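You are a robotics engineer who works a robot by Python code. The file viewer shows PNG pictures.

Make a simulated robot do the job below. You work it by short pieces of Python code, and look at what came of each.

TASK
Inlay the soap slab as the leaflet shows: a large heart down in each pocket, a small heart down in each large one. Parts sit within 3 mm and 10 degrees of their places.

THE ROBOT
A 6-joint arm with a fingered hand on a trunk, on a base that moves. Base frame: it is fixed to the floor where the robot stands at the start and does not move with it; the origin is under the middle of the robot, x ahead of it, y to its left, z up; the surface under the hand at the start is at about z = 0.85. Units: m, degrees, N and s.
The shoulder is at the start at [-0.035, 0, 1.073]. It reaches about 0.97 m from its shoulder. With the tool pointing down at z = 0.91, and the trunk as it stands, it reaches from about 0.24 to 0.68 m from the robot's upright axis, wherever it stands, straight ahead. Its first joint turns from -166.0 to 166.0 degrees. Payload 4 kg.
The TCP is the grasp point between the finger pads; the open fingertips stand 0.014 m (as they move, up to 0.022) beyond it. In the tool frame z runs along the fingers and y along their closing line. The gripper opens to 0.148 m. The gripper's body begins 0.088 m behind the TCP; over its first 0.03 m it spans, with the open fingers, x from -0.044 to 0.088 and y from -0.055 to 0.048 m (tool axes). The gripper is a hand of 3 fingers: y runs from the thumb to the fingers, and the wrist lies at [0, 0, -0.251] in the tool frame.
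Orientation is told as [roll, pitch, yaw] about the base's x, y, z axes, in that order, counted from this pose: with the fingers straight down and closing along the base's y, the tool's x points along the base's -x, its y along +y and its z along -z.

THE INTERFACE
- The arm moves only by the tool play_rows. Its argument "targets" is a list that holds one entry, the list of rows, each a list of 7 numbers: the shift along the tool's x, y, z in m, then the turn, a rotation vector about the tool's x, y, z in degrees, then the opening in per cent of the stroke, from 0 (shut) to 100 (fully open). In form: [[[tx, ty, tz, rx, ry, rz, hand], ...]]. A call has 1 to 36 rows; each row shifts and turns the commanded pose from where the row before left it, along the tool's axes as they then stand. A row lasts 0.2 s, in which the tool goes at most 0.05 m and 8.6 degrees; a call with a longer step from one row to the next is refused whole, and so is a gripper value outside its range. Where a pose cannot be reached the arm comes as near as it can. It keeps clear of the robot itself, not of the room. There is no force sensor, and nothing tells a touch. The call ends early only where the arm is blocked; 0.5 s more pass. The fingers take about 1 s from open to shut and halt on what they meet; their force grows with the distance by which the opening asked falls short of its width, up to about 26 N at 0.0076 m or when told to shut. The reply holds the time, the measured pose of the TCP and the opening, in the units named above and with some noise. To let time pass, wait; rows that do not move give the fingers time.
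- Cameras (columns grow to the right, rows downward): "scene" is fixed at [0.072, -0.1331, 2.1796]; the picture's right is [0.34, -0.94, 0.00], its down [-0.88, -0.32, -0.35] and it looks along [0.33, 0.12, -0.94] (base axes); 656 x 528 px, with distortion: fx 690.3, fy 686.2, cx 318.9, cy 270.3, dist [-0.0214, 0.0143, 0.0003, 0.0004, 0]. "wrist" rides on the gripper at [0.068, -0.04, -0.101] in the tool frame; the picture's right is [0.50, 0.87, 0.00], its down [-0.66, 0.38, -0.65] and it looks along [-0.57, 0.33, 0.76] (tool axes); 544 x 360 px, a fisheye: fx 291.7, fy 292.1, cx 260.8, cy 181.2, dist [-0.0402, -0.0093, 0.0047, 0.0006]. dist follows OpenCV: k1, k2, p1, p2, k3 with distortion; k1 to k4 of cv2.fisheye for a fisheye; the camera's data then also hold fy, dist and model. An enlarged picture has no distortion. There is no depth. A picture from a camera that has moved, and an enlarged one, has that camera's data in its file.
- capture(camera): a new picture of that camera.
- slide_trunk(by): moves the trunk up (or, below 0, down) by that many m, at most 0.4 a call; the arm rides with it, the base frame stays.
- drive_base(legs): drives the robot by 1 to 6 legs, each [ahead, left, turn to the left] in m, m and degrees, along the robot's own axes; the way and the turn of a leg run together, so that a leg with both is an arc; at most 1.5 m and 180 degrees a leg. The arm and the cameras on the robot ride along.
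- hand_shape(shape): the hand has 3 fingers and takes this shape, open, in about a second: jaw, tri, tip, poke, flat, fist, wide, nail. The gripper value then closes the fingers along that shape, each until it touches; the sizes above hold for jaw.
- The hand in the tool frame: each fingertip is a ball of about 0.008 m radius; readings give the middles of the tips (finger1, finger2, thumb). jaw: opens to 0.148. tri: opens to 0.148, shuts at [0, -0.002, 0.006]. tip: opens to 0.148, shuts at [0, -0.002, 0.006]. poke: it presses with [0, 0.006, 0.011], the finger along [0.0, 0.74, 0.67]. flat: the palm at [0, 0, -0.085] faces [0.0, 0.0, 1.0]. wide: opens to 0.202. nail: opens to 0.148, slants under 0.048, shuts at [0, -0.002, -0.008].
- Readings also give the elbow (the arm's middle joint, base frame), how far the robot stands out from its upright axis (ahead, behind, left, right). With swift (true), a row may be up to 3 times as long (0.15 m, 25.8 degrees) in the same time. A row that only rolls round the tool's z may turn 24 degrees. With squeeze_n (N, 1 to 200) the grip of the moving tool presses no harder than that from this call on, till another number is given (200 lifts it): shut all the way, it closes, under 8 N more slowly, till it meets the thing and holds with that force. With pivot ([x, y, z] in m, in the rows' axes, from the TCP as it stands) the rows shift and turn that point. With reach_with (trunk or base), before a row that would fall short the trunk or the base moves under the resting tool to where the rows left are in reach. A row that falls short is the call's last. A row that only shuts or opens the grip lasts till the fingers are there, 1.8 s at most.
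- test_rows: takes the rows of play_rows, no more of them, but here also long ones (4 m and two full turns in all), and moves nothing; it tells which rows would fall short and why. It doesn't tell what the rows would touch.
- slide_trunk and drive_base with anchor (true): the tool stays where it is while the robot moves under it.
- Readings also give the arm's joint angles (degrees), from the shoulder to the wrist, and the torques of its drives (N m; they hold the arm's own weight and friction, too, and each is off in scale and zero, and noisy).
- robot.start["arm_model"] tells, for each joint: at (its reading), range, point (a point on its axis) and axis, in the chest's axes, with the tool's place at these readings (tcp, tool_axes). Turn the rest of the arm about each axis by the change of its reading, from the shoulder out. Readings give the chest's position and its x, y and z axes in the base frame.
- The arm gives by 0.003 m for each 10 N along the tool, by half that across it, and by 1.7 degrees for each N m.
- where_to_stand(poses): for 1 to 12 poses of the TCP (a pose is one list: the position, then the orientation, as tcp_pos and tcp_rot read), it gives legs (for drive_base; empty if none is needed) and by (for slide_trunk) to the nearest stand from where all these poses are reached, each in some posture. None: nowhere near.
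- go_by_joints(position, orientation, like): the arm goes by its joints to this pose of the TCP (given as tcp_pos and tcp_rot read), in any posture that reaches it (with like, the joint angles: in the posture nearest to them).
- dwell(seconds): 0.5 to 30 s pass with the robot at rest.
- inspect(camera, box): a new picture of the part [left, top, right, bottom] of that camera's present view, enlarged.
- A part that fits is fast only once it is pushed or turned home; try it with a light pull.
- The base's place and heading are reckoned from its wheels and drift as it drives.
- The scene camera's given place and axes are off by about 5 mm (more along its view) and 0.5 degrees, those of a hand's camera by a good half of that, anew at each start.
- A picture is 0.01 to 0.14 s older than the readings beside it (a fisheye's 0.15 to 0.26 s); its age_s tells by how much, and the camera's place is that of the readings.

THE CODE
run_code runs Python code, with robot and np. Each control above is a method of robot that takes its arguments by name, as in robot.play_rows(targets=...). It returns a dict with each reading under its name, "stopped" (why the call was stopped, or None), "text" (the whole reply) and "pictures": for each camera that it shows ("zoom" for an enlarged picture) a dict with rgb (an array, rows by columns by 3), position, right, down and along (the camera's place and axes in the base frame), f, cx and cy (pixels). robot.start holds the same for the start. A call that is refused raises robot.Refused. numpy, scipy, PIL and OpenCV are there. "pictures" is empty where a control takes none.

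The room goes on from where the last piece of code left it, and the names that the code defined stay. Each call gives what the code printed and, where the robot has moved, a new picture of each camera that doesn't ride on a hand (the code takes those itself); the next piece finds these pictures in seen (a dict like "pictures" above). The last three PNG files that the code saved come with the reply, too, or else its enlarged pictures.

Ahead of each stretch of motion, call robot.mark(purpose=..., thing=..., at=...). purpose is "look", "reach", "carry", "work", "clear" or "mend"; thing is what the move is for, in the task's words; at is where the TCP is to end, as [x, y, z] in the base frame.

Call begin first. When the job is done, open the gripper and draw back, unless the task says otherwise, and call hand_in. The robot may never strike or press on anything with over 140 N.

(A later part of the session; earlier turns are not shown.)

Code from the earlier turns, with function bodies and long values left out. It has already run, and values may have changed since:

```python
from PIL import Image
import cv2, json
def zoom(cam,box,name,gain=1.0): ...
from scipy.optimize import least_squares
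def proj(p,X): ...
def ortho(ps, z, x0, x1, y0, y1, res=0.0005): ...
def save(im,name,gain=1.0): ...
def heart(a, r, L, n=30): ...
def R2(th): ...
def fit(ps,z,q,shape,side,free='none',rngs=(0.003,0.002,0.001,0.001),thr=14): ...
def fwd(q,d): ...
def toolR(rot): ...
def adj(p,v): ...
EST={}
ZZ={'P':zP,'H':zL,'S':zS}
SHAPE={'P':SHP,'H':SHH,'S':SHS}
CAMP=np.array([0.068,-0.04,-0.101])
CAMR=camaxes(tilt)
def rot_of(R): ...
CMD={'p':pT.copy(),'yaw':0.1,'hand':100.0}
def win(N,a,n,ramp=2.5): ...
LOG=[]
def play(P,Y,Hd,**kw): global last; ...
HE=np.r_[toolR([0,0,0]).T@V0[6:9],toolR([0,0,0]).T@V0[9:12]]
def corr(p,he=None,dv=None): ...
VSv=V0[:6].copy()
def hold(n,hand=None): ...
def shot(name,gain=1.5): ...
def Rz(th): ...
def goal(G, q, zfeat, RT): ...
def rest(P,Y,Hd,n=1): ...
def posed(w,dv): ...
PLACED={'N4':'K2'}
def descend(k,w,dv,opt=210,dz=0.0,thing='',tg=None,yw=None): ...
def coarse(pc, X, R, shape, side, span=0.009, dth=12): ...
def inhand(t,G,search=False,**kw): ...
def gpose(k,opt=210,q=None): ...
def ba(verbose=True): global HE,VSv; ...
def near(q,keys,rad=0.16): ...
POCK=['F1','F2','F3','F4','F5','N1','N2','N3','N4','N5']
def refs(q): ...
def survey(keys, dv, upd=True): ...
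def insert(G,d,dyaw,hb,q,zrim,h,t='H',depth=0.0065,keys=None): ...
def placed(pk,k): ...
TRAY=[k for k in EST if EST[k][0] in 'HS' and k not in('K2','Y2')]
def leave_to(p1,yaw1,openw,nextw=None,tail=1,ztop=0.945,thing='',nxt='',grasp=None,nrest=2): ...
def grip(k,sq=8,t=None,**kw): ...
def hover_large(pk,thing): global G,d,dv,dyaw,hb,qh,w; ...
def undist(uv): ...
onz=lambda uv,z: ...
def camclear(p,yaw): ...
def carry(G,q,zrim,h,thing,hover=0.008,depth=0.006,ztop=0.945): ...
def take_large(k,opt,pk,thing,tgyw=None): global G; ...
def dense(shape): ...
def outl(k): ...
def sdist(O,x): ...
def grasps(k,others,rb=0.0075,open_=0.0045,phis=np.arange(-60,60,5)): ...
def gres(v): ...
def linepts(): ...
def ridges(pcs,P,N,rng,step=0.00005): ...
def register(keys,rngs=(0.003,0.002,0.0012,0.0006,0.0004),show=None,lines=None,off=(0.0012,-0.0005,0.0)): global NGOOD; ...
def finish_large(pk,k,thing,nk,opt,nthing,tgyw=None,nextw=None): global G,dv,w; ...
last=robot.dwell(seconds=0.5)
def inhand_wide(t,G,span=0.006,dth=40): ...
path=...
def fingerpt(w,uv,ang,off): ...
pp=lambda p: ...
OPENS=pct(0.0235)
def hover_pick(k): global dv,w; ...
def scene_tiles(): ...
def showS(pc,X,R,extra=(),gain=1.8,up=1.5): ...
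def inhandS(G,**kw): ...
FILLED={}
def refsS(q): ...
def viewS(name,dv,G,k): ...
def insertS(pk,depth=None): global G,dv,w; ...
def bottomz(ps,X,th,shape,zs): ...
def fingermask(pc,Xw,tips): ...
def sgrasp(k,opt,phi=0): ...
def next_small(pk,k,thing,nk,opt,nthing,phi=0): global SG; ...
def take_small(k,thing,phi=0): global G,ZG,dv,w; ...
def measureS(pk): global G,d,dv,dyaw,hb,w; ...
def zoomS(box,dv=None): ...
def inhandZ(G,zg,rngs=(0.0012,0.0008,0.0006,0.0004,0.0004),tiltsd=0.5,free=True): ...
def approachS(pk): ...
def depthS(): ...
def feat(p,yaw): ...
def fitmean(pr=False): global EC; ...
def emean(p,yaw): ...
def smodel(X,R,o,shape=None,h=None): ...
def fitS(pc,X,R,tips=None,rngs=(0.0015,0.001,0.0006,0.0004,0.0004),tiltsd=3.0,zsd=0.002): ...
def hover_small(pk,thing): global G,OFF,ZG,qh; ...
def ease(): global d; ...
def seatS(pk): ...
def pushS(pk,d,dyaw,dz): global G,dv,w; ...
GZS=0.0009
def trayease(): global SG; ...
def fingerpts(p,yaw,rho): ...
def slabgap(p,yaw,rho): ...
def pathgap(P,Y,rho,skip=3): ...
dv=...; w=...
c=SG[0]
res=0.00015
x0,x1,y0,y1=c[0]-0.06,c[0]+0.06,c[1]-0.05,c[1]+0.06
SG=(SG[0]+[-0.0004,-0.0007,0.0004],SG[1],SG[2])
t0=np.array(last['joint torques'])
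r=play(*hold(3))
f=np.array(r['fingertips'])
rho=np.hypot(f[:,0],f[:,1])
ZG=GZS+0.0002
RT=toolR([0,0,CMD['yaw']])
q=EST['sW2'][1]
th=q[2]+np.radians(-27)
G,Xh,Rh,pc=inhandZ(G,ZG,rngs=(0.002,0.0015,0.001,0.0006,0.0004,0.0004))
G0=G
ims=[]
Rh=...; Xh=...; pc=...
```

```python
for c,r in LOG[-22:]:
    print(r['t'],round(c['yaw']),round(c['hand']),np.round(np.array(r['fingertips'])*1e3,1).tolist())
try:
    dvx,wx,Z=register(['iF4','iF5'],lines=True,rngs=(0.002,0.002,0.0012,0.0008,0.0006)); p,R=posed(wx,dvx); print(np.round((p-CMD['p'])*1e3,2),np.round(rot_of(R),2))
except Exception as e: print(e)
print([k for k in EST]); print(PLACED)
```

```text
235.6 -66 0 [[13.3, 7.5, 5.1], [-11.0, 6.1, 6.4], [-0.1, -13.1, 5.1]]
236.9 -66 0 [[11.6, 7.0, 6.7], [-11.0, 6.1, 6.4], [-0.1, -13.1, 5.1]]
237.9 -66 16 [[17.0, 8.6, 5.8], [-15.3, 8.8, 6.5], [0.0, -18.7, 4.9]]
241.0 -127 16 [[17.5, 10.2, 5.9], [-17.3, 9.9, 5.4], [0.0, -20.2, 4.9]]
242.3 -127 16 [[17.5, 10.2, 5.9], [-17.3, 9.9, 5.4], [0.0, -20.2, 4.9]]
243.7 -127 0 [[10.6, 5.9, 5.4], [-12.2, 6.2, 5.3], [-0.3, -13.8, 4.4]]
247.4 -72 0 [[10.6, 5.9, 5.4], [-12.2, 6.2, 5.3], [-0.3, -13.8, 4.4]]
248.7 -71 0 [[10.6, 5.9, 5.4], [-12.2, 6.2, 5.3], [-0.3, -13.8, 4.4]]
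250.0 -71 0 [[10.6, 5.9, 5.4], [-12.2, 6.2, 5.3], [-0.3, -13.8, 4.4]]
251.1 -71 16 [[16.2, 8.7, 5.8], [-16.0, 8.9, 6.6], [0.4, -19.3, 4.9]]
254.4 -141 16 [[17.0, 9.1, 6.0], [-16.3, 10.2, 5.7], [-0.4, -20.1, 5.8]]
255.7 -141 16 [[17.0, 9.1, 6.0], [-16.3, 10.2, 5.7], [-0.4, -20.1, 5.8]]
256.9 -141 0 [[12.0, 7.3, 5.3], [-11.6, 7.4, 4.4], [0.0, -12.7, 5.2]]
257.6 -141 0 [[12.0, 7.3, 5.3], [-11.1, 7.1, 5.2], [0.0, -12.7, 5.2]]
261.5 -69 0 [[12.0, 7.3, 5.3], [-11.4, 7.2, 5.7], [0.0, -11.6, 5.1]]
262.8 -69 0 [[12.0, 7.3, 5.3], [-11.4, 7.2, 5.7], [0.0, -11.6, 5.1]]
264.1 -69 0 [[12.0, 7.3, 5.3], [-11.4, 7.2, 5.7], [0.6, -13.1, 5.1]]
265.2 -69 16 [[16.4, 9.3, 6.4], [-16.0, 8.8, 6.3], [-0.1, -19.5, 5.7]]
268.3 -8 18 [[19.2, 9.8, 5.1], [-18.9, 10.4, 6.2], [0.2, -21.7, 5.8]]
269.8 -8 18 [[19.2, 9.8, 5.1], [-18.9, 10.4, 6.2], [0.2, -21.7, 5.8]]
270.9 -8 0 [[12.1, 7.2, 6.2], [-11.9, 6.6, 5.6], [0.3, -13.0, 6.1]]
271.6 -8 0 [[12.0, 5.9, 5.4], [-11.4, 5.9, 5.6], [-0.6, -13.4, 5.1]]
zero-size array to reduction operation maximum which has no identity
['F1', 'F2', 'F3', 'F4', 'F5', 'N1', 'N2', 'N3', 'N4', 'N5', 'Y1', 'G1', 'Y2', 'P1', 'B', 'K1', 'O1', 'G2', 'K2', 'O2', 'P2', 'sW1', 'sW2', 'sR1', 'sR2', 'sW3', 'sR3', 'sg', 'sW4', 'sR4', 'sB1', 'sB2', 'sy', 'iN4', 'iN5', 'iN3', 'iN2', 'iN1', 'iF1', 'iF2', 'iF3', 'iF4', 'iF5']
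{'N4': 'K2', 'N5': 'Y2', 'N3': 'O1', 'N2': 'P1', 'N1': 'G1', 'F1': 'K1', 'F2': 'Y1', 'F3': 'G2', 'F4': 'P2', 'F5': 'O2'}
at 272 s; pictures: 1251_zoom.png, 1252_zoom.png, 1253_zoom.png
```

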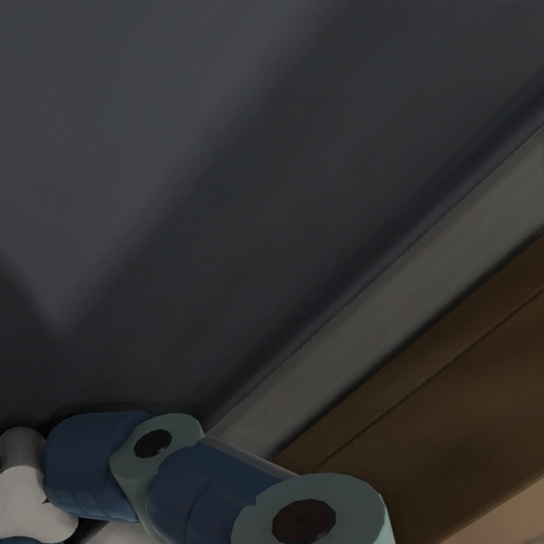

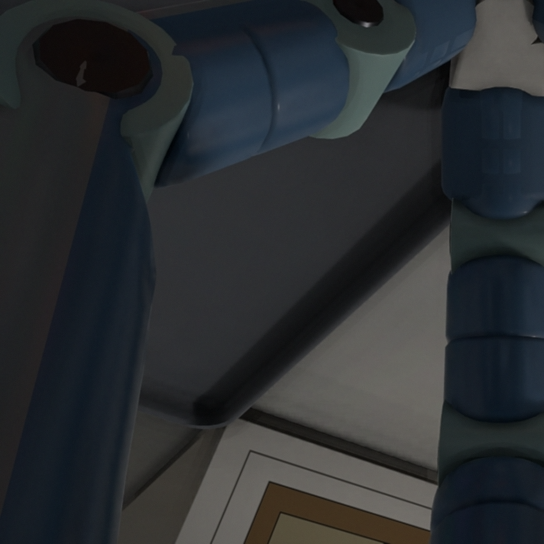

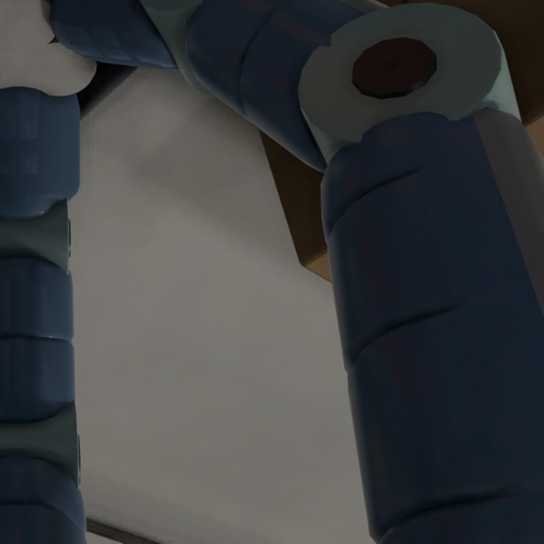

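```python
G,Xh,Rh,pc=inhandZ(G0,-0.0006,free=False,rngs=(0.0006,0.0004,0.0004))
ZG=-0.0001
qh=EST['iF4'][1]
tgt,dy=goal(G,qh,ZZ['I']+0.020,toolR([0,0,CMD['yaw']])); print(tgt,dy)
P,Y,Hd=path(tgt,CMD['yaw']+dy,ztop=0.948,lead=3,tail=2,vz=0.028); gp=pathgap(P,Y,0.0135,skip=0); print(gp)
if min(gp[:-3])>6 and -150<CMD['yaw']+dy<-130: hover_small('F4','small white heart')
```

```text
inhand [ 2.77  2.45 -0.6 ] head -34.25 tilt [0.11 0.29] z 0.873 err 0.037 [30, 20, 16, 18]
[0.54864479 0.08661516 0.92562796] -136.44145180525376
[22.0, 23.0, 25.0, 32.0, 41.0, 46.0, 42.0, 39.0, 38.0, 35.0, 31.0, 27.0, 25.0, 21.0, 20.0, 20.0, 21.0, 22.0, 22.0, 20.0, 20.0, 18.0, 9.0, -0.0, -2.0]
t 276.9 rows 26 stopped None cmd [0.5471 0.0857 0.9253] -144.9 tcp [0.547, 0.085, 0.9256] [0.1, 0.0, -144.6] grip 0.0137
inhand [ 2.9   2.45 -0.81] head -171.07 tilt [-0.03 -0.21] z 0.9273 err 0.033 [27, 28, 15, 18]
inhand [ 2.8   2.52 -0.65] head -171.19 tilt [ 0.01 -0.25] z 0.9272 err 0.04 [28, 25, 19, 17]
reg dv [-0.83  1.95 -0.59] [-0.08 -0.06  0.05] {'iF4': (38, 0.01), 'lines': (58, 0.02)}
true-cmd [0.92 1.46 0.61] 0.28 rp [0.15 0.18]
offset [ 0.54 -0.61] turn 0.5 bottom over rim 5.38 tilt [-0.1 -0.2]
at 277 s; pictures: scene, c.png, a.png
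```

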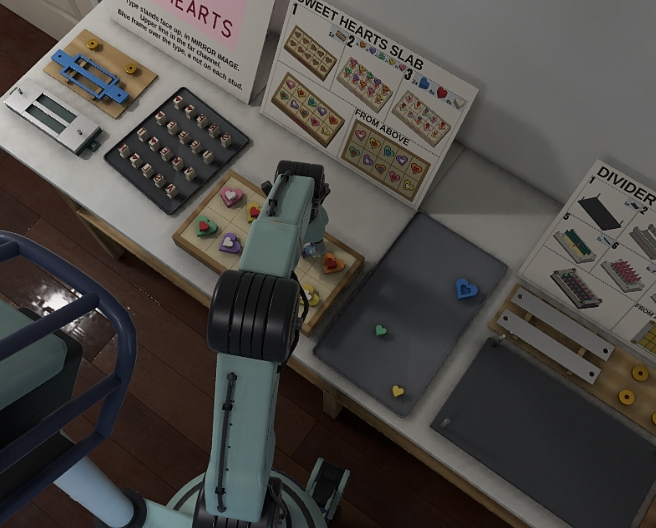

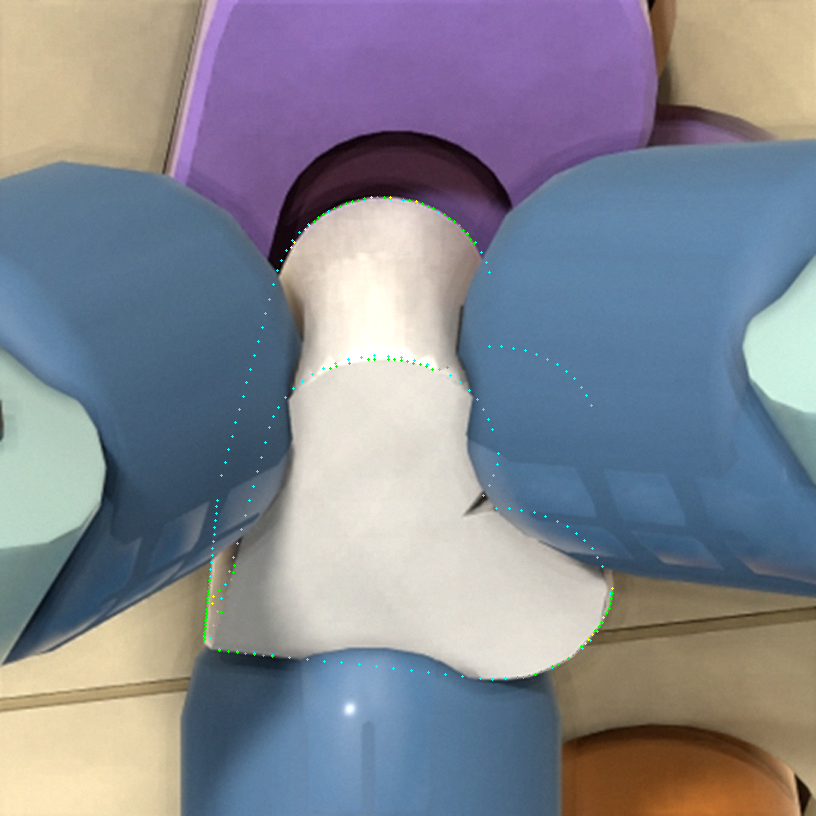

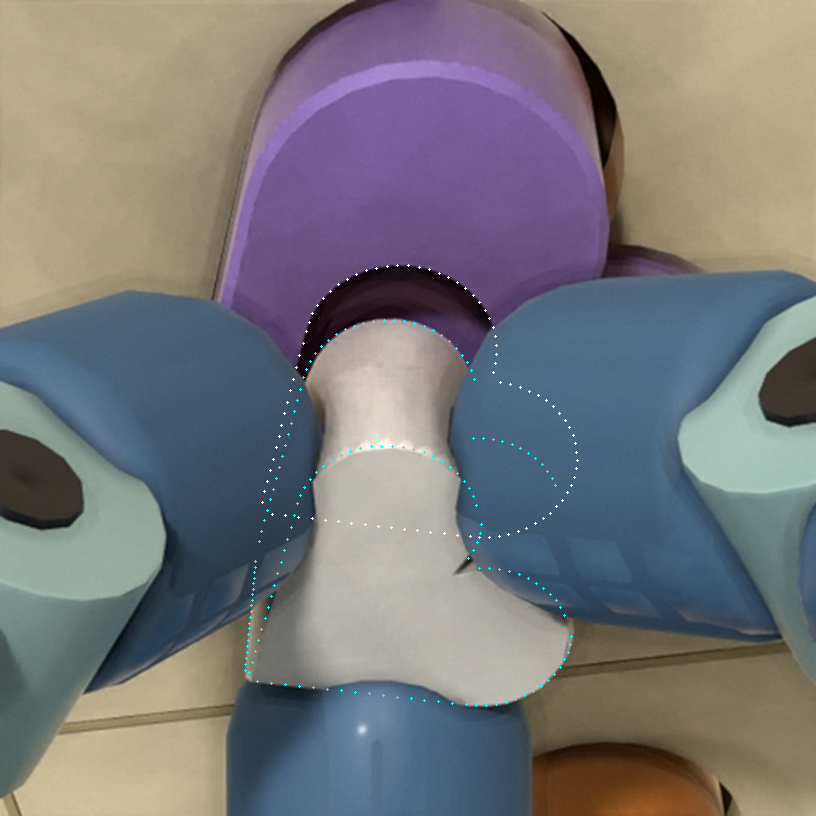

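```python
def depthS(): return 0.0025
ok=seatS('F4'); print(ok)
```

```text
dev [-0.61  0.58] shift [ 0.2  -0.31  0.  ]
t 278.2 rows 6 stopped None cmd [0.5473 0.0854 0.9209] -144.5 tcp [0.5479, 0.0851, 0.9218] [0.1, 0.0, -144.6] grip 0.0137
inhand [ 3.15  2.54 -0.84] head -169.6 tilt [-0.01 -0.22] z 0.9237 err 0.033 [27, 27, 13, 20]
inhand [ 3.03  2.6  -0.67] head -169.67 tilt [-0.03 -0.23] z 0.9235 err 0.035 [26, 23, 13, 20]
reg dv [-0.66  0.83 -1.33] [-0.03 -0.14 -0.02] {'iF4': (34, 0.01), 'lines': (60, 0.02)}
true-cmd [1.19 1.04 0.57] -0.08 rp [0.21 0.2 ]
offset [-0.2   0.09] turn -0.95 bottom over rim 0.98 tilt [-0.2 -0.2]
dev [-0.34  0.16] shift [-0.37  0.21  0.  ]
t 279.5 rows 6 stopped None cmd [0.5469 0.0856 0.9175] -145.0 tcp [0.5481, 0.0839, 0.9177] [0.1, 0.0, -144.6] grip 0.0137
inhand [ 3.22  2.56 -0.67] head -168.71 tilt [ 0.13 -0.37] z 0.9194 err 0.037 [15, 26, 8, 20]
reg dv [ 0.11  1.92 -0.8 ] [ 0.06 -0.03 -0.08] {'iF4': (29, 0.01), 'lines': (55, 0.01)}
true-cmd [0.68 0.57 0.42] 0.44 rp [0.05 0.2 ]
offset [0.6  0.19] turn -1.84 bottom over rim -2.66 tilt [ 0.1 -0.4]
torque change [0.42 0.4 ] OK
True
at 280 s; pictures: scene, c.png, a.png
```

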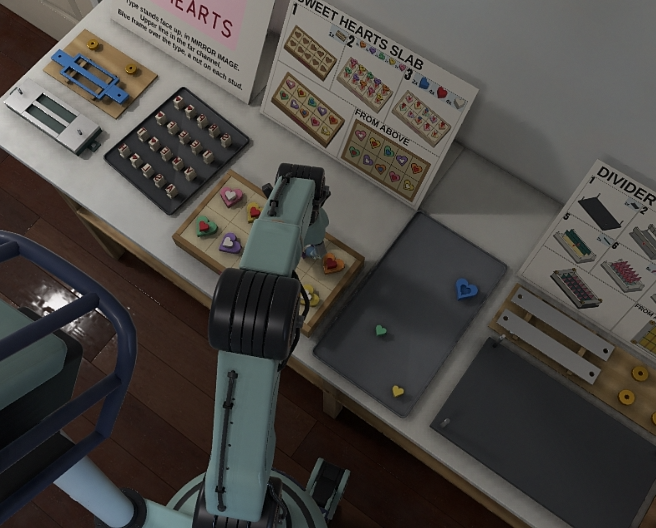

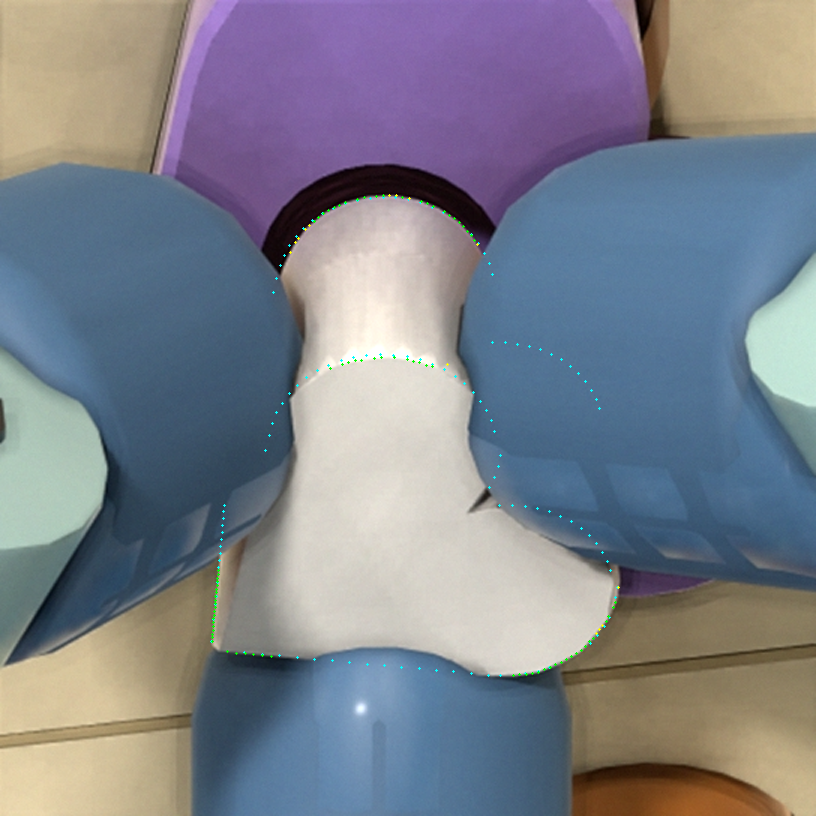

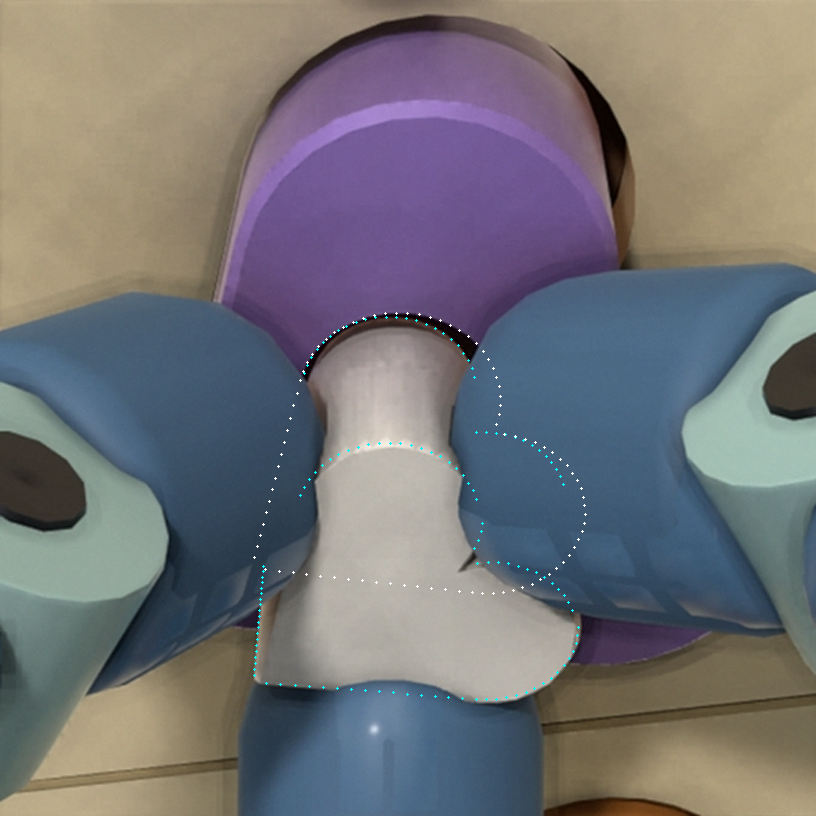

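```python
def wristcam(p,yaw):
    RT=toolR([0,0,yaw]); q={k:x for k,x in w.items()}; q['position']=np.array(p)+RT@CAMP; q['right'],q['down'],q['along']=CAMR@RT.T; return q
base=np.asarray(robot.start['pictures']['wrist']['rgb']); ims=[]
for p,yaw in (([0.38,0.31,1.05],-100),([0.40,0.31,1.03],-85),([0.42,0.33,1.05],-110),([0.38,0.28,1.08],-80)):
    im=np.clip(base*1.5,0,255).astype(np.uint8).copy(); pcx=wristcam(p,yaw)
    for k in POCK:
        q=EST['i'+k][1]; P,_=heart(0.011,0.0118,0.03,n=20); P=(P-[0.0059,0])@R2(q[2]).T+q[:2]
        uv=proj(pcx,np.c_[P,np.full(len(P),0.906)]); cv2.polylines(im,[uv.astype(np.int32)],True,(255,0,0),1)
    ims.append(im)
Image.fromarray(np.vstack([np.hstack(ims[:2]),np.hstack(ims[2:])])).save('a.png')
```

```text
at 280 s; pictures: a.png
```

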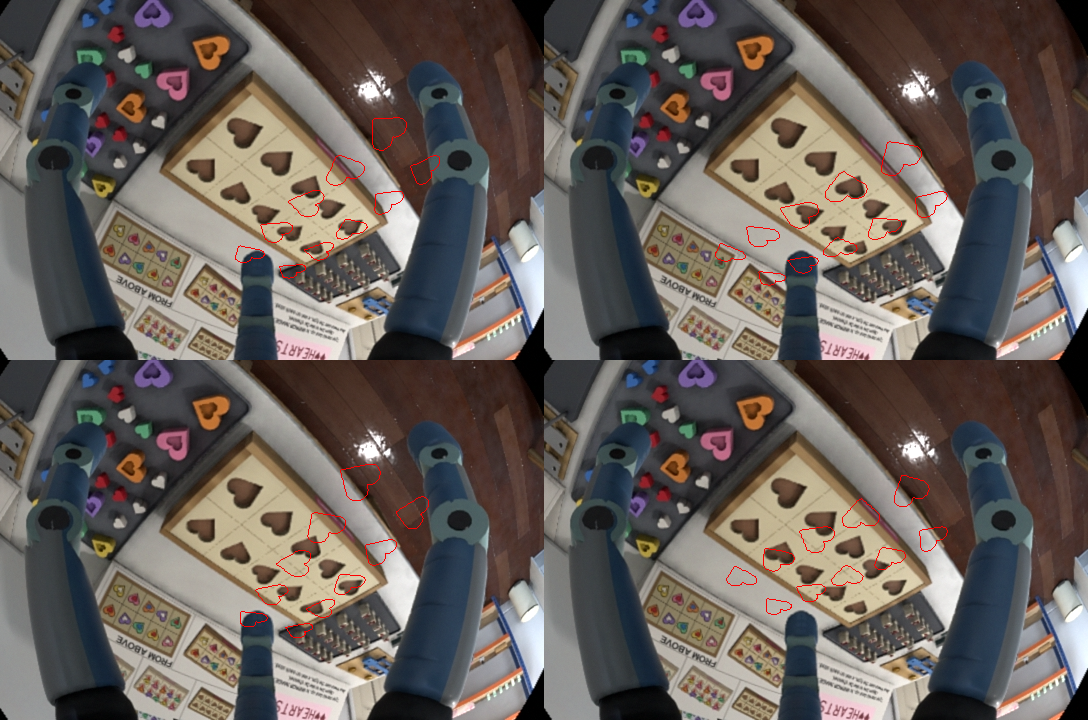

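```python
FILLED['F4']='sW2'; TRAY.remove('sW2')
p1=np.array([0.37,0.29,1.08]); y1=-88.0
robot.mark(purpose='clear',thing='small white heart',at=[float(v) for v in p1])
play(*hold(1,OPENS)); print(last['fingertips'])
p0=CMD['p'].copy(); y0=CMD['yaw']; h0=CMD['hand']; N=12
s=win(N,3,9); P=p0+(p1-p0)*s[:,None]; P[:,2]=p0[2]+(p1[2]-p0[2])*win(N,0,11)
Y=y0+(y1-y0)*s; Hd=h0+(100-h0)*win(N,4,8)
print(np.round(np.c_[P,Y,Hd],3), np.round(np.linalg.norm(np.diff(P,axis=0),axis=1),3))
assert np.linalg.norm(np.diff(P,axis=0),axis=1).max()<0.05 and np.abs(np.diff(Y)).max()<8.6
play(*rest(P,Y,Hd,n=1))
wf=shot('b.png')
zoom('scene',[165,160,375,345],'a.png',gain=1.5)
```

```text
t 280.5 rows 1 stopped None cmd [0.5469 0.0856 0.9175] -145.0 tcp [0.548, 0.0839, 0.9176] [0.1, 0.0, -144.6] grip 0.0238
[[0.0164, 0.0089, 0.0052], [-0.0141, 0.0091, 0.0051], [-0.0001, -0.0178, 0.005]]
[[ 5.47000e-01  8.60000e-02  9.17000e-01 -1.45048e+02  1.58780e+01]
 [ 5.47000e-01  8.60000e-02  9.20000e-01 -1.45048e+02  1.58780e+01]
 [ 5.47000e-01  8.60000e-02  9.33000e-01 -1.45048e+02  1.58780e+01]
 [ 5.47000e-01  8.60000e-02  9.51000e-01 -1.45048e+02  1.58780e+01]
 [ 5.43000e-01  9.00000e-02  9.71000e-01 -1.43904e+02  1.58780e+01]
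 [ 5.25000e-01  1.10000e-01  9.90000e-01 -1.38125e+02  1.78720e+01]
 [ 4.99000e-01  1.41000e-01  1.00900e+00 -1.29470e+02  2.79430e+01]
 [ 4.71000e-01  1.73000e-01  1.02800e+00 -1.20693e+02  4.30270e+01]
 [ 4.44000e-01  2.04000e-01  1.04700e+00 -1.11916e+02  5.83220e+01]
 [ 4.17000e-01  2.36000e-01  1.06600e+00 -1.03140e+02  7.36160e+01]
 [ 3.90000e-01  2.67000e-01  1.07800e+00 -9.45260e+01  8.86270e+01]
 [ 3.73000e-01  2.86000e-01  1.08000e+00 -8.89920e+01  9.82710e+01]
 [ 3.70000e-01  2.90000e-01  1.08000e+00 -8.80000e+01  1.00000e+02]] [0.002 0.013 0.019 0.02  0.033 0.045 0.046 0.046 0.046 0.043 0.026 0.005]
Traceback (most recent call last):
  File "code112", line 9, in <module>
    assert np.linalg.norm(np.diff(P,axis=0),axis=1).max()<0.05 and np.abs(np.diff(Y)).max()<8.6
           ^^^^^^^^^^^^^^^^^^^^^^^^^^^^^^^^^^^^^^^^^^^^^^^^^^^^^^^^^^^^^^^^^^^^^^^^^^^^^^^^^^^^
AssertionError
at 281 s; pictures: scene
```

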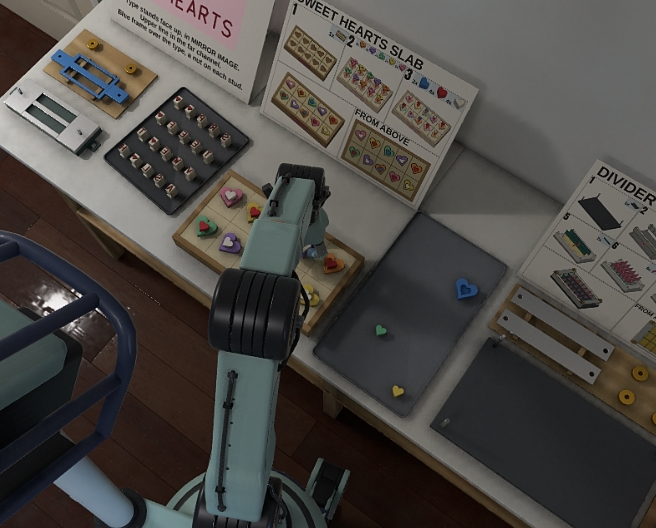

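```python
N=13
s=win(N,3,10); P=p0+(p1-p0)*s[:,None]; P[:,2]=p0[2]+(p1[2]-p0[2])*win(N,0,11)
Y=y0+(y1-y0)*s; Hd=h0+(100-h0)*win(N,4,9)
assert np.linalg.norm(np.diff(P,axis=0),axis=1).max()<0.05 and np.abs(np.diff(Y)).max()<8.6
play(*rest(P,Y,Hd,n=1))
wf=shot('b.png')
zp=zoom('scene',[165,160,375,345],'a.png',gain=1.5)
```

```text
t 283.8 rows 14 stopped None cmd [0.37 0.29 1.08] -88.0 tcp [0.3706, 0.2903, 1.0809] [-0.2, 0.1, -87.8] grip 0.1469
at 284 s; pictures: scene, b.png, a.png
```

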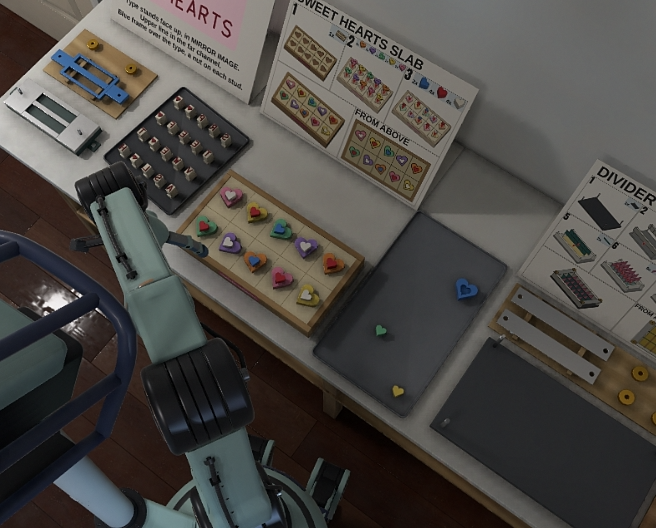

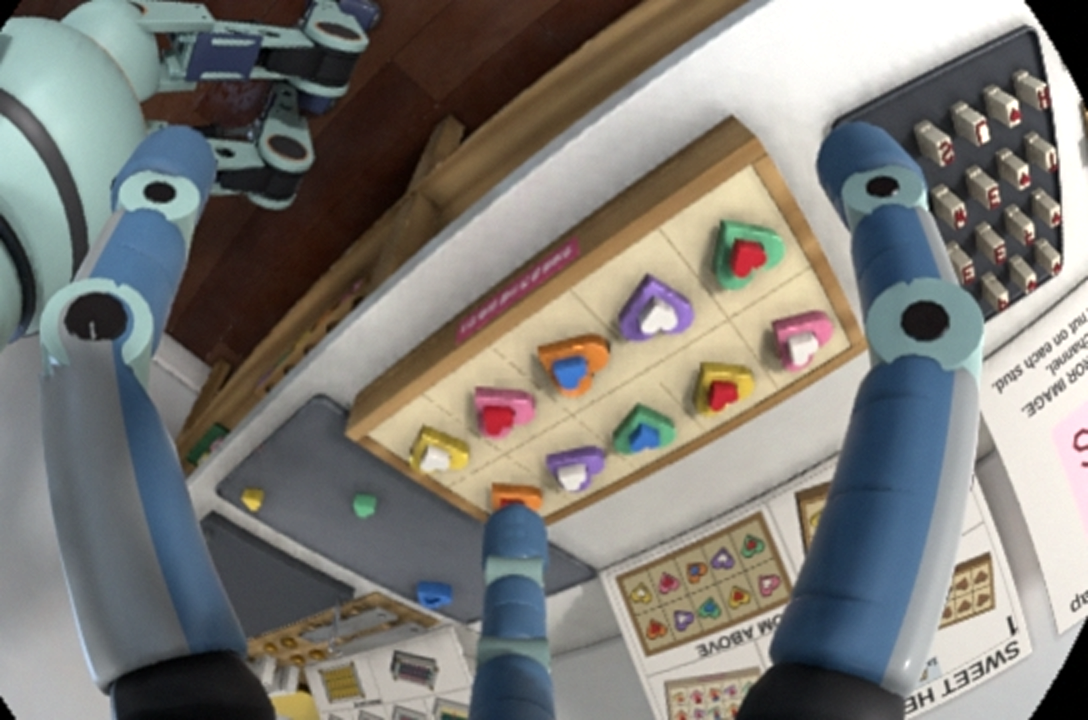

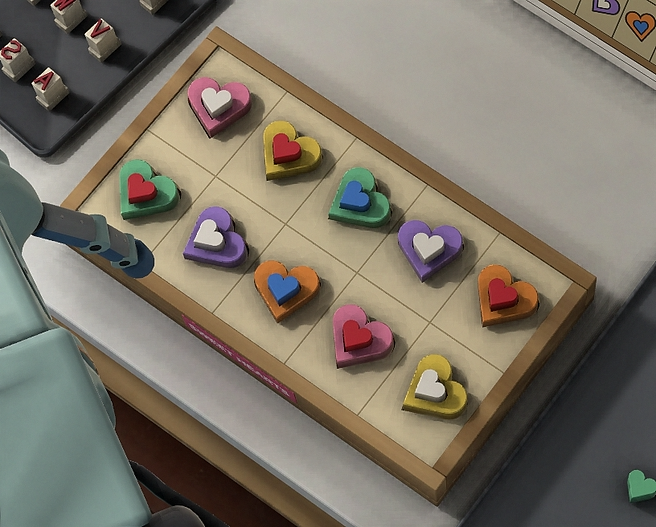

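```python
lf=zoom('scene',[330,105,450,215],'b.png',gain=1.3)
wf=robot.capture(camera='wrist')['pictures']['wrist']
WZ={};SZ={}; tiles=[]
sc=robot.capture(camera='scene')['pictures']['scene']
for k in ['F1','F2','F3','F4','F5','N1','N2','N3','N4','N5']:
    q=EST['i'+k][1]; c=np.r_[fwd(q,0.004)[:2],0.908]
    u=proj(corr(wf),c[None])[0]; h=30
    WZ[k]=robot.inspect(camera='wrist',box=[int(u[0]-h),int(u[1]-h),int(u[0]+h),int(u[1]+h)])['pictures']['zoom']
    tiles.append(cv2.resize(np.clip(np.asarray(WZ[k]['rgb'])*1.6,0,255).astype(np.uint8)[::-1,::-1],(300,300),interpolation=cv2.INTER_AREA))
Image.fromarray(np.vstack([np.hstack(tiles[:5]),np.hstack(tiles[5:])])).save('a.png')
```

```text
at 284 s; pictures: b.png, a.png
```

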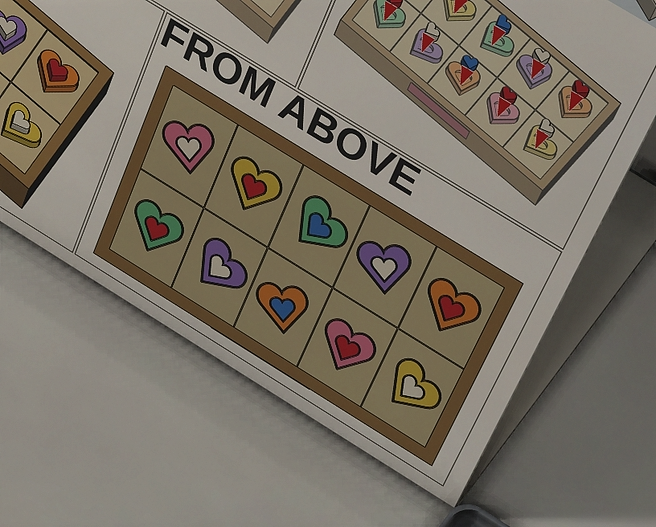

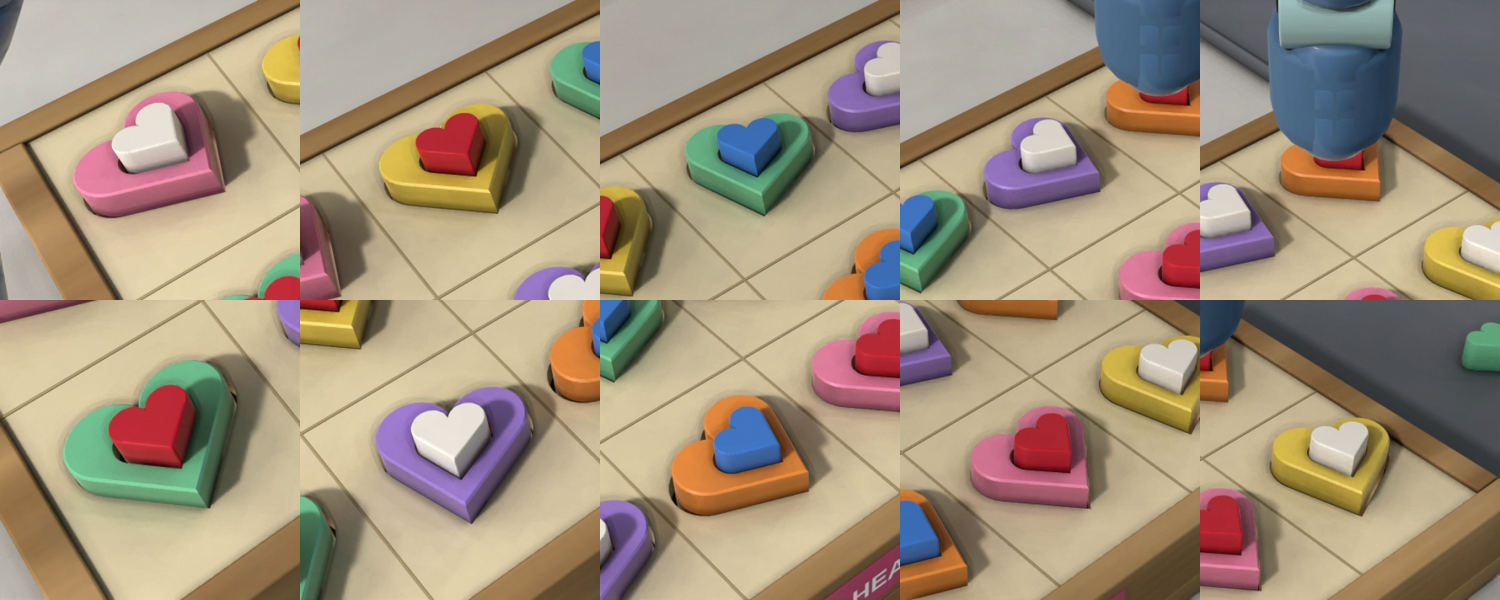

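```python
LP,LN_=linepts()
def prep(p):
    p['imf']=cv2.GaussianBlur(np.asarray(p['rgb']).astype(np.float32),(0,0),0.7); return p
def localfix(pc,c):
    m=np.linalg.norm(LP[:,:2]-c[:2],axis=1)<0.055; pc=dict(pc)
    for rng in (0.004,0.002,0.001,0.0008):
        E,I=ridges([pc],LP[m],LN_[m],rng); r=((E-LP[m][I])*LN_[m][I]).sum(1); A=LN_[m][I][:,:2]
        s=least_squares(lambda v:(r*1e3-A@v),np.zeros(2),loss='cauchy',f_scale=max(0.15,rng*150))
        pc['position']=np.array(pc['position'])-np.r_[s.x*1e-3,0]
    return pc,int((np.abs(s.fun)<0.25).sum())
zt=ZZ['I']+0.009; tl=[]; RES={}
for k in ['F1','F2','F3','F4','F5','N1','N2','N3','N4','N5']:
    q=EST['i'+k][1]; c=np.r_[fwd(q,0.004)[:2],0.905]
    u=proj(sc,c[None])[0]; bw,bh=55,44
    ps=prep(robot.inspect(camera='scene',box=[int(u[0]-bw),int(u[1]-bh),int(u[0]+bw),int(u[1]+bh)])['pictures']['zoom'])
    u=proj(corr(wf),c[None])[0]; h=45
    pw=prep(robot.inspect(camera='wrist',box=[int(u[0]-h),int(u[1]-h),int(u[0]+h),int(u[1]+h)])['pictures']['zoom'])
    out=[]; row=[]
    for pc in (adj(ps,VSv),corr(pw)):
        pc,nl=localfix(pc,c)
        qq,sh,e,n,E=fit([pc],zt,q,SHAPE['S'],1,rngs=(0.0025,0.0015,0.001,0.0007),thr=12)
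        t=(c[:2]-pc['position'][:2])/(pc['position'][2]-zt)
        dxy=(fwd(qq,0.004)[:2]-c[:2])*1e3; out.append((dxy,t,np.degrees(qq[2]-q[2]),n,e,nl))
        res=0.0002; x0,x1,y0,y1=c[0]-0.03,c[0]+0.03,c[1]-0.03,c[1]+0.03
        im=np.clip(ortho([pc],zt,x0,x1,y0,y1,res)*1.6,0,255).astype(np.uint8)[:300,:300].copy()
        P,_=heart(*SHAPE['S'],n=14); P=P@R2(q[2]).T+q[:2]
        for p in P: cv2.circle(im,(int(round((y1-p[1])/res)),int(round((x1-p[0])/res))),1,(0,255,255),-1)
        row.append(im)
    A=np.vstack([np.c_[np.eye(2),o[1]] for o in out]); b=np.r_[out[0][0],out[1][0]]; x=np.linalg.lstsq(A,b,rcond=None)[0]
    RES[k]=x; tl.append(np.vstack(row))
    print(k,'xyz mm',np.round(x,2),'resid',np.round(np.abs(A@x-b).max(),2),'| scene',np.round(out[0][0],2),round(out[0][2],1),out[0][3],out[0][5],'| wrist',np.round(out[1][0],2),round(out[1][2],1),out[1][3],out[1][5])
Image.fromarray(np.hstack(tl[:5])).save('a.png'); Image.fromarray(np.hstack(tl[5:])).save('b.png')
```

```text
F1 xyz mm [ 0.26 -0.58 -0.23] resid 0.04 | scene [ 0.2  -0.61] 0.4 87 25 | wrist [-0.02 -0.54] 0.3 76 26
F2 xyz mm [ 0.03 -0.09 -0.29] resid 0.07 | scene [-0.02 -0.12] -1.2 87 35 | wrist [-0.31  0.03] -1.6 70 37
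F3 xyz mm [-0.37  0.12 -0.2 ] resid 0.05 | scene [-0.4  0.1] 0.0 90 36 | wrist [-0.61  0.25] -0.3 71 38
F4 xyz mm [-0.45 -0.28 -0.22] resid 0.06 | scene [-0.47 -0.3 ] -0.6 87 36 | wrist [-0.69 -0.08] -0.6 63 36
F5 xyz mm [-0.37  0.6   0.62] resid 0.59 | scene [0.44 0.84] -1.9 83 25 | wrist [-0.49 -0.33] 18.7 6 25
N1 xyz mm [-0.62 -0.73  0.08] resid 0.01 | scene [-0.58 -0.69] -0.6 87 24 | wrist [-0.58 -0.75] -0.7 82 24
N2 xyz mm [0.07 0.23 0.1 ] resid 0.04 | scene [0.07 0.24] -0.5 90 36 | wrist [0.18 0.2 ] -0.6 81 36
N3 xyz mm [-0.5   0.38 -0.03] resid 0.03 | scene [-0.54  0.36] -0.6 85 35 | wrist [-0.49  0.41] -0.8 72 34
N4 xyz mm [-0.39 -0.38  0.06] resid 0.0 | scene [-0.37 -0.37] 1.1 89 35 | wrist [-0.36 -0.44] 2.0 61 35
N5 xyz mm [-0.18  0.53 -0.01] resid 0.06 | scene [-0.24  0.52] -1.5 90 26 | wrist [-0.12  0.55] -2.0 67 27
at 284 s; pictures: a.png, b.png
```

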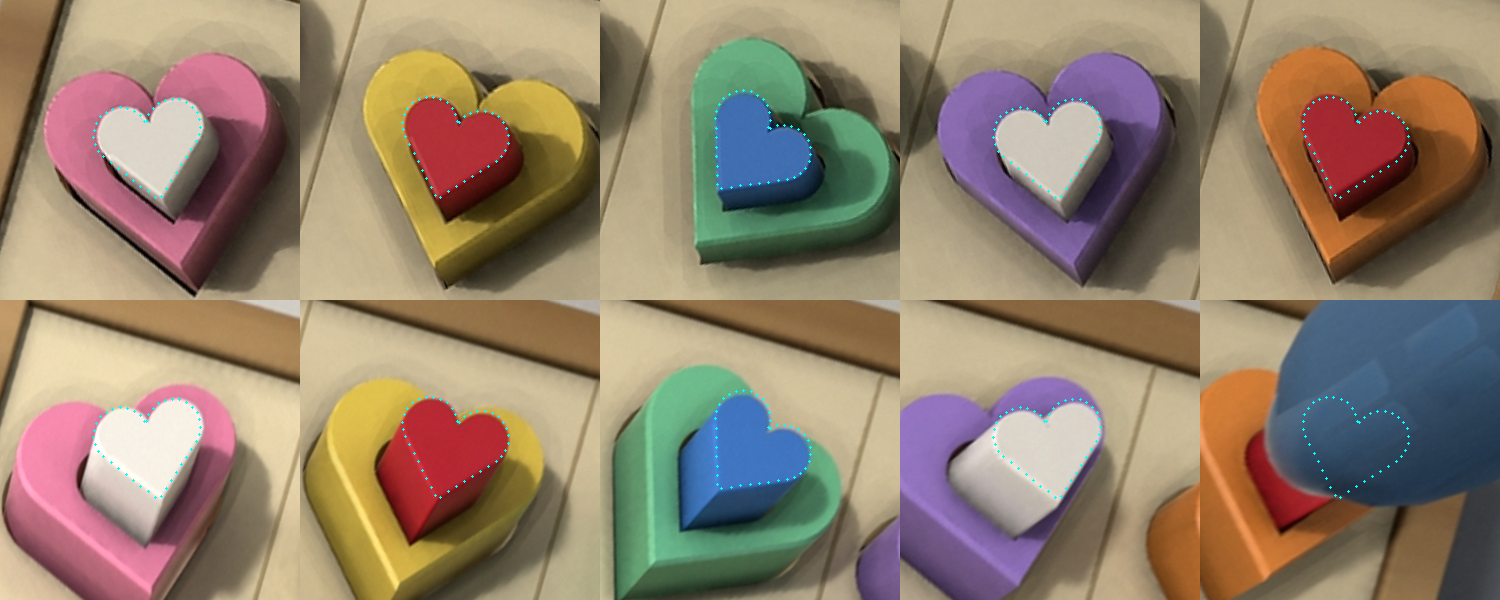

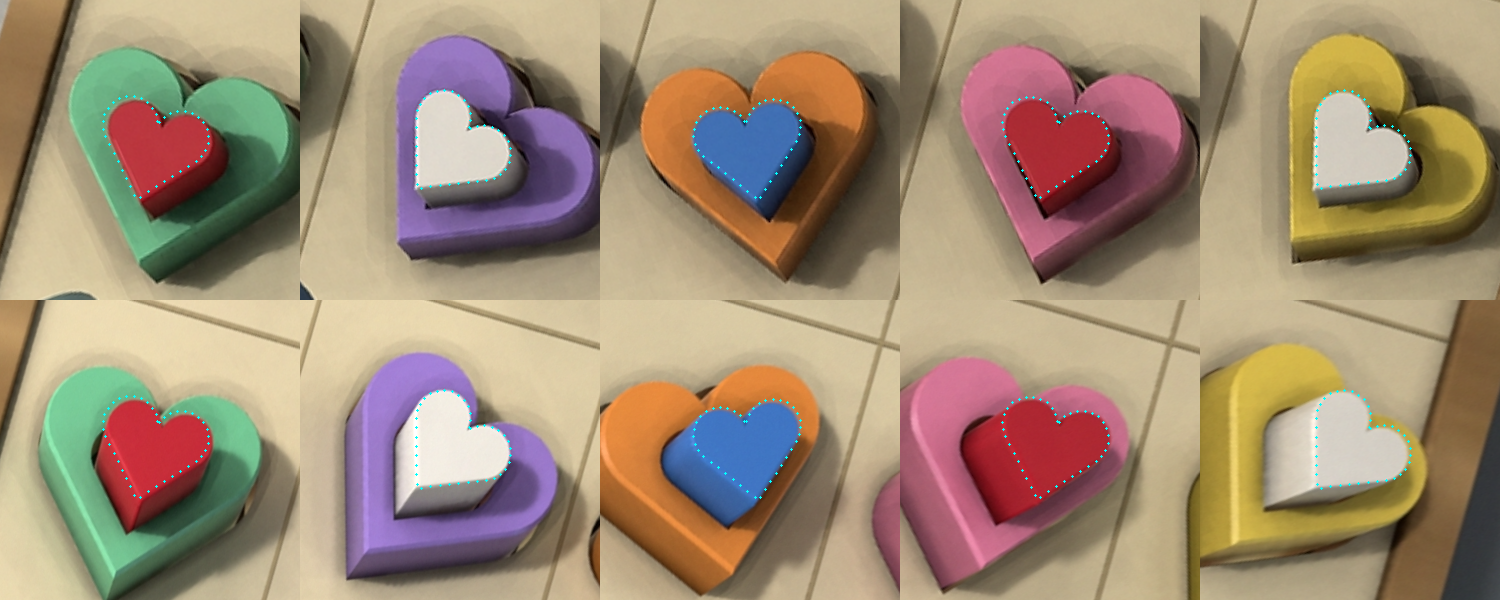

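```python
k='F5'; q=EST['i'+k][1]; c=np.r_[fwd(q,0.004)[:2],0.905]
u=proj(corr(wf),c[None])[0]; h=45
pw=prep(robot.inspect(camera='wrist',box=[int(u[0]-h),int(u[1]-h),int(u[0]+h),int(u[1]+h)])['pictures']['zoom'])
pc,nl=localfix(corr(pw),c)
ts=(c[:2]-sc['position'][:2])/(sc['position'][2]-zt)
ims=[]
for dz in (0.0,0.003):
    dxy=np.array([0.44,0.84])*1e-3-ts*dz; th=q[2]+np.radians(-1.9)
    org=c[:2]+dxy-R2(th)@[0.004,0]
    O=dense((0.00528,0.00565,0.01447))@R2(th).T+org
    im=cv2.resize(np.clip(np.asarray(pw['rgb'])*1.8,0,255).astype(np.uint8),None,fx=4,fy=4,interpolation=cv2.INTER_CUBIC)
    up=lambda uv:((uv+0.5)*4-0.5)
    uvb=up(proj(pc,np.c_[O,np.full(len(O),ZZ['I'])])); uvt=up(proj(pc,np.c_[O,np.full(len(O),zt+dz)]))
    for i in (uvb[:,0].argmin(),uvb[:,0].argmax()):
        for s_ in np.linspace(0,1,10): p=uvb[i]*(1-s_)+uvt[i]*s_; cv2.circle(im,(int(round(p[0])),int(round(p[1]))),1,(0,255,255),-1)
    for p in uvt[::max(1,len(O)//70)]: cv2.circle(im,(int(round(p[0])),int(round(p[1]))),1,(255,255,255),-1)
    m=uvb.mean(0).astype(int); ims.append(im[m[1]-250:m[1]+250,m[0]-300:m[0]+300][::-1,::-1])
Image.fromarray(np.hstack(ims)).save('a.png')
# where its top would lie in the earlier wrist pictures (t=268 and t=272), at twice the size
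for P_,yw in (([0.5674,-0.0770,0.9048],-8.4),([0.5687,-0.078,0.871],-8.4)):
    pcx=wristcam(P_,yw); pcx=corr(pcx)
    for dz in (0,0.003):
        dxy=np.array([0.44,0.84])*1e-3-ts*dz; org=c[:2]+dxy-R2(th)@[0.004,0]
        tipS=np.r_[org+R2(th)@[0.0141,0],zt+dz]; tipL=np.r_[q[:2]+R2(q[2])@[0.0235,0],ZZ['I']]
        print(dz,'small tip',np.round(proj(pcx,tipS[None])[0]*2+0.5),'large tip',np.round(proj(pcx,tipL[None])[0]*2+0.5))
```

```text
0 small tip [961. 352.] large tip [968. 306.]
0.003 small tip [968. 356.] large tip [968. 306.]
0 small tip [1027.  445.] large tip [1037.  390.]
0.003 small tip [1036.  451.] large tip [1037.  390.]
at 284 s; pictures: a.png
```

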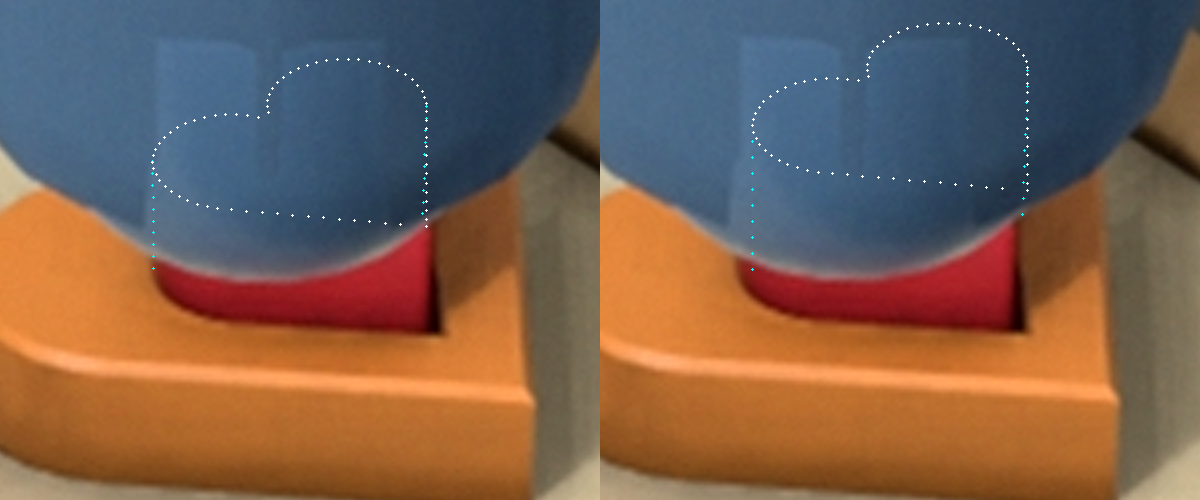

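Request:
hand_in()

```text
Handed in.
```

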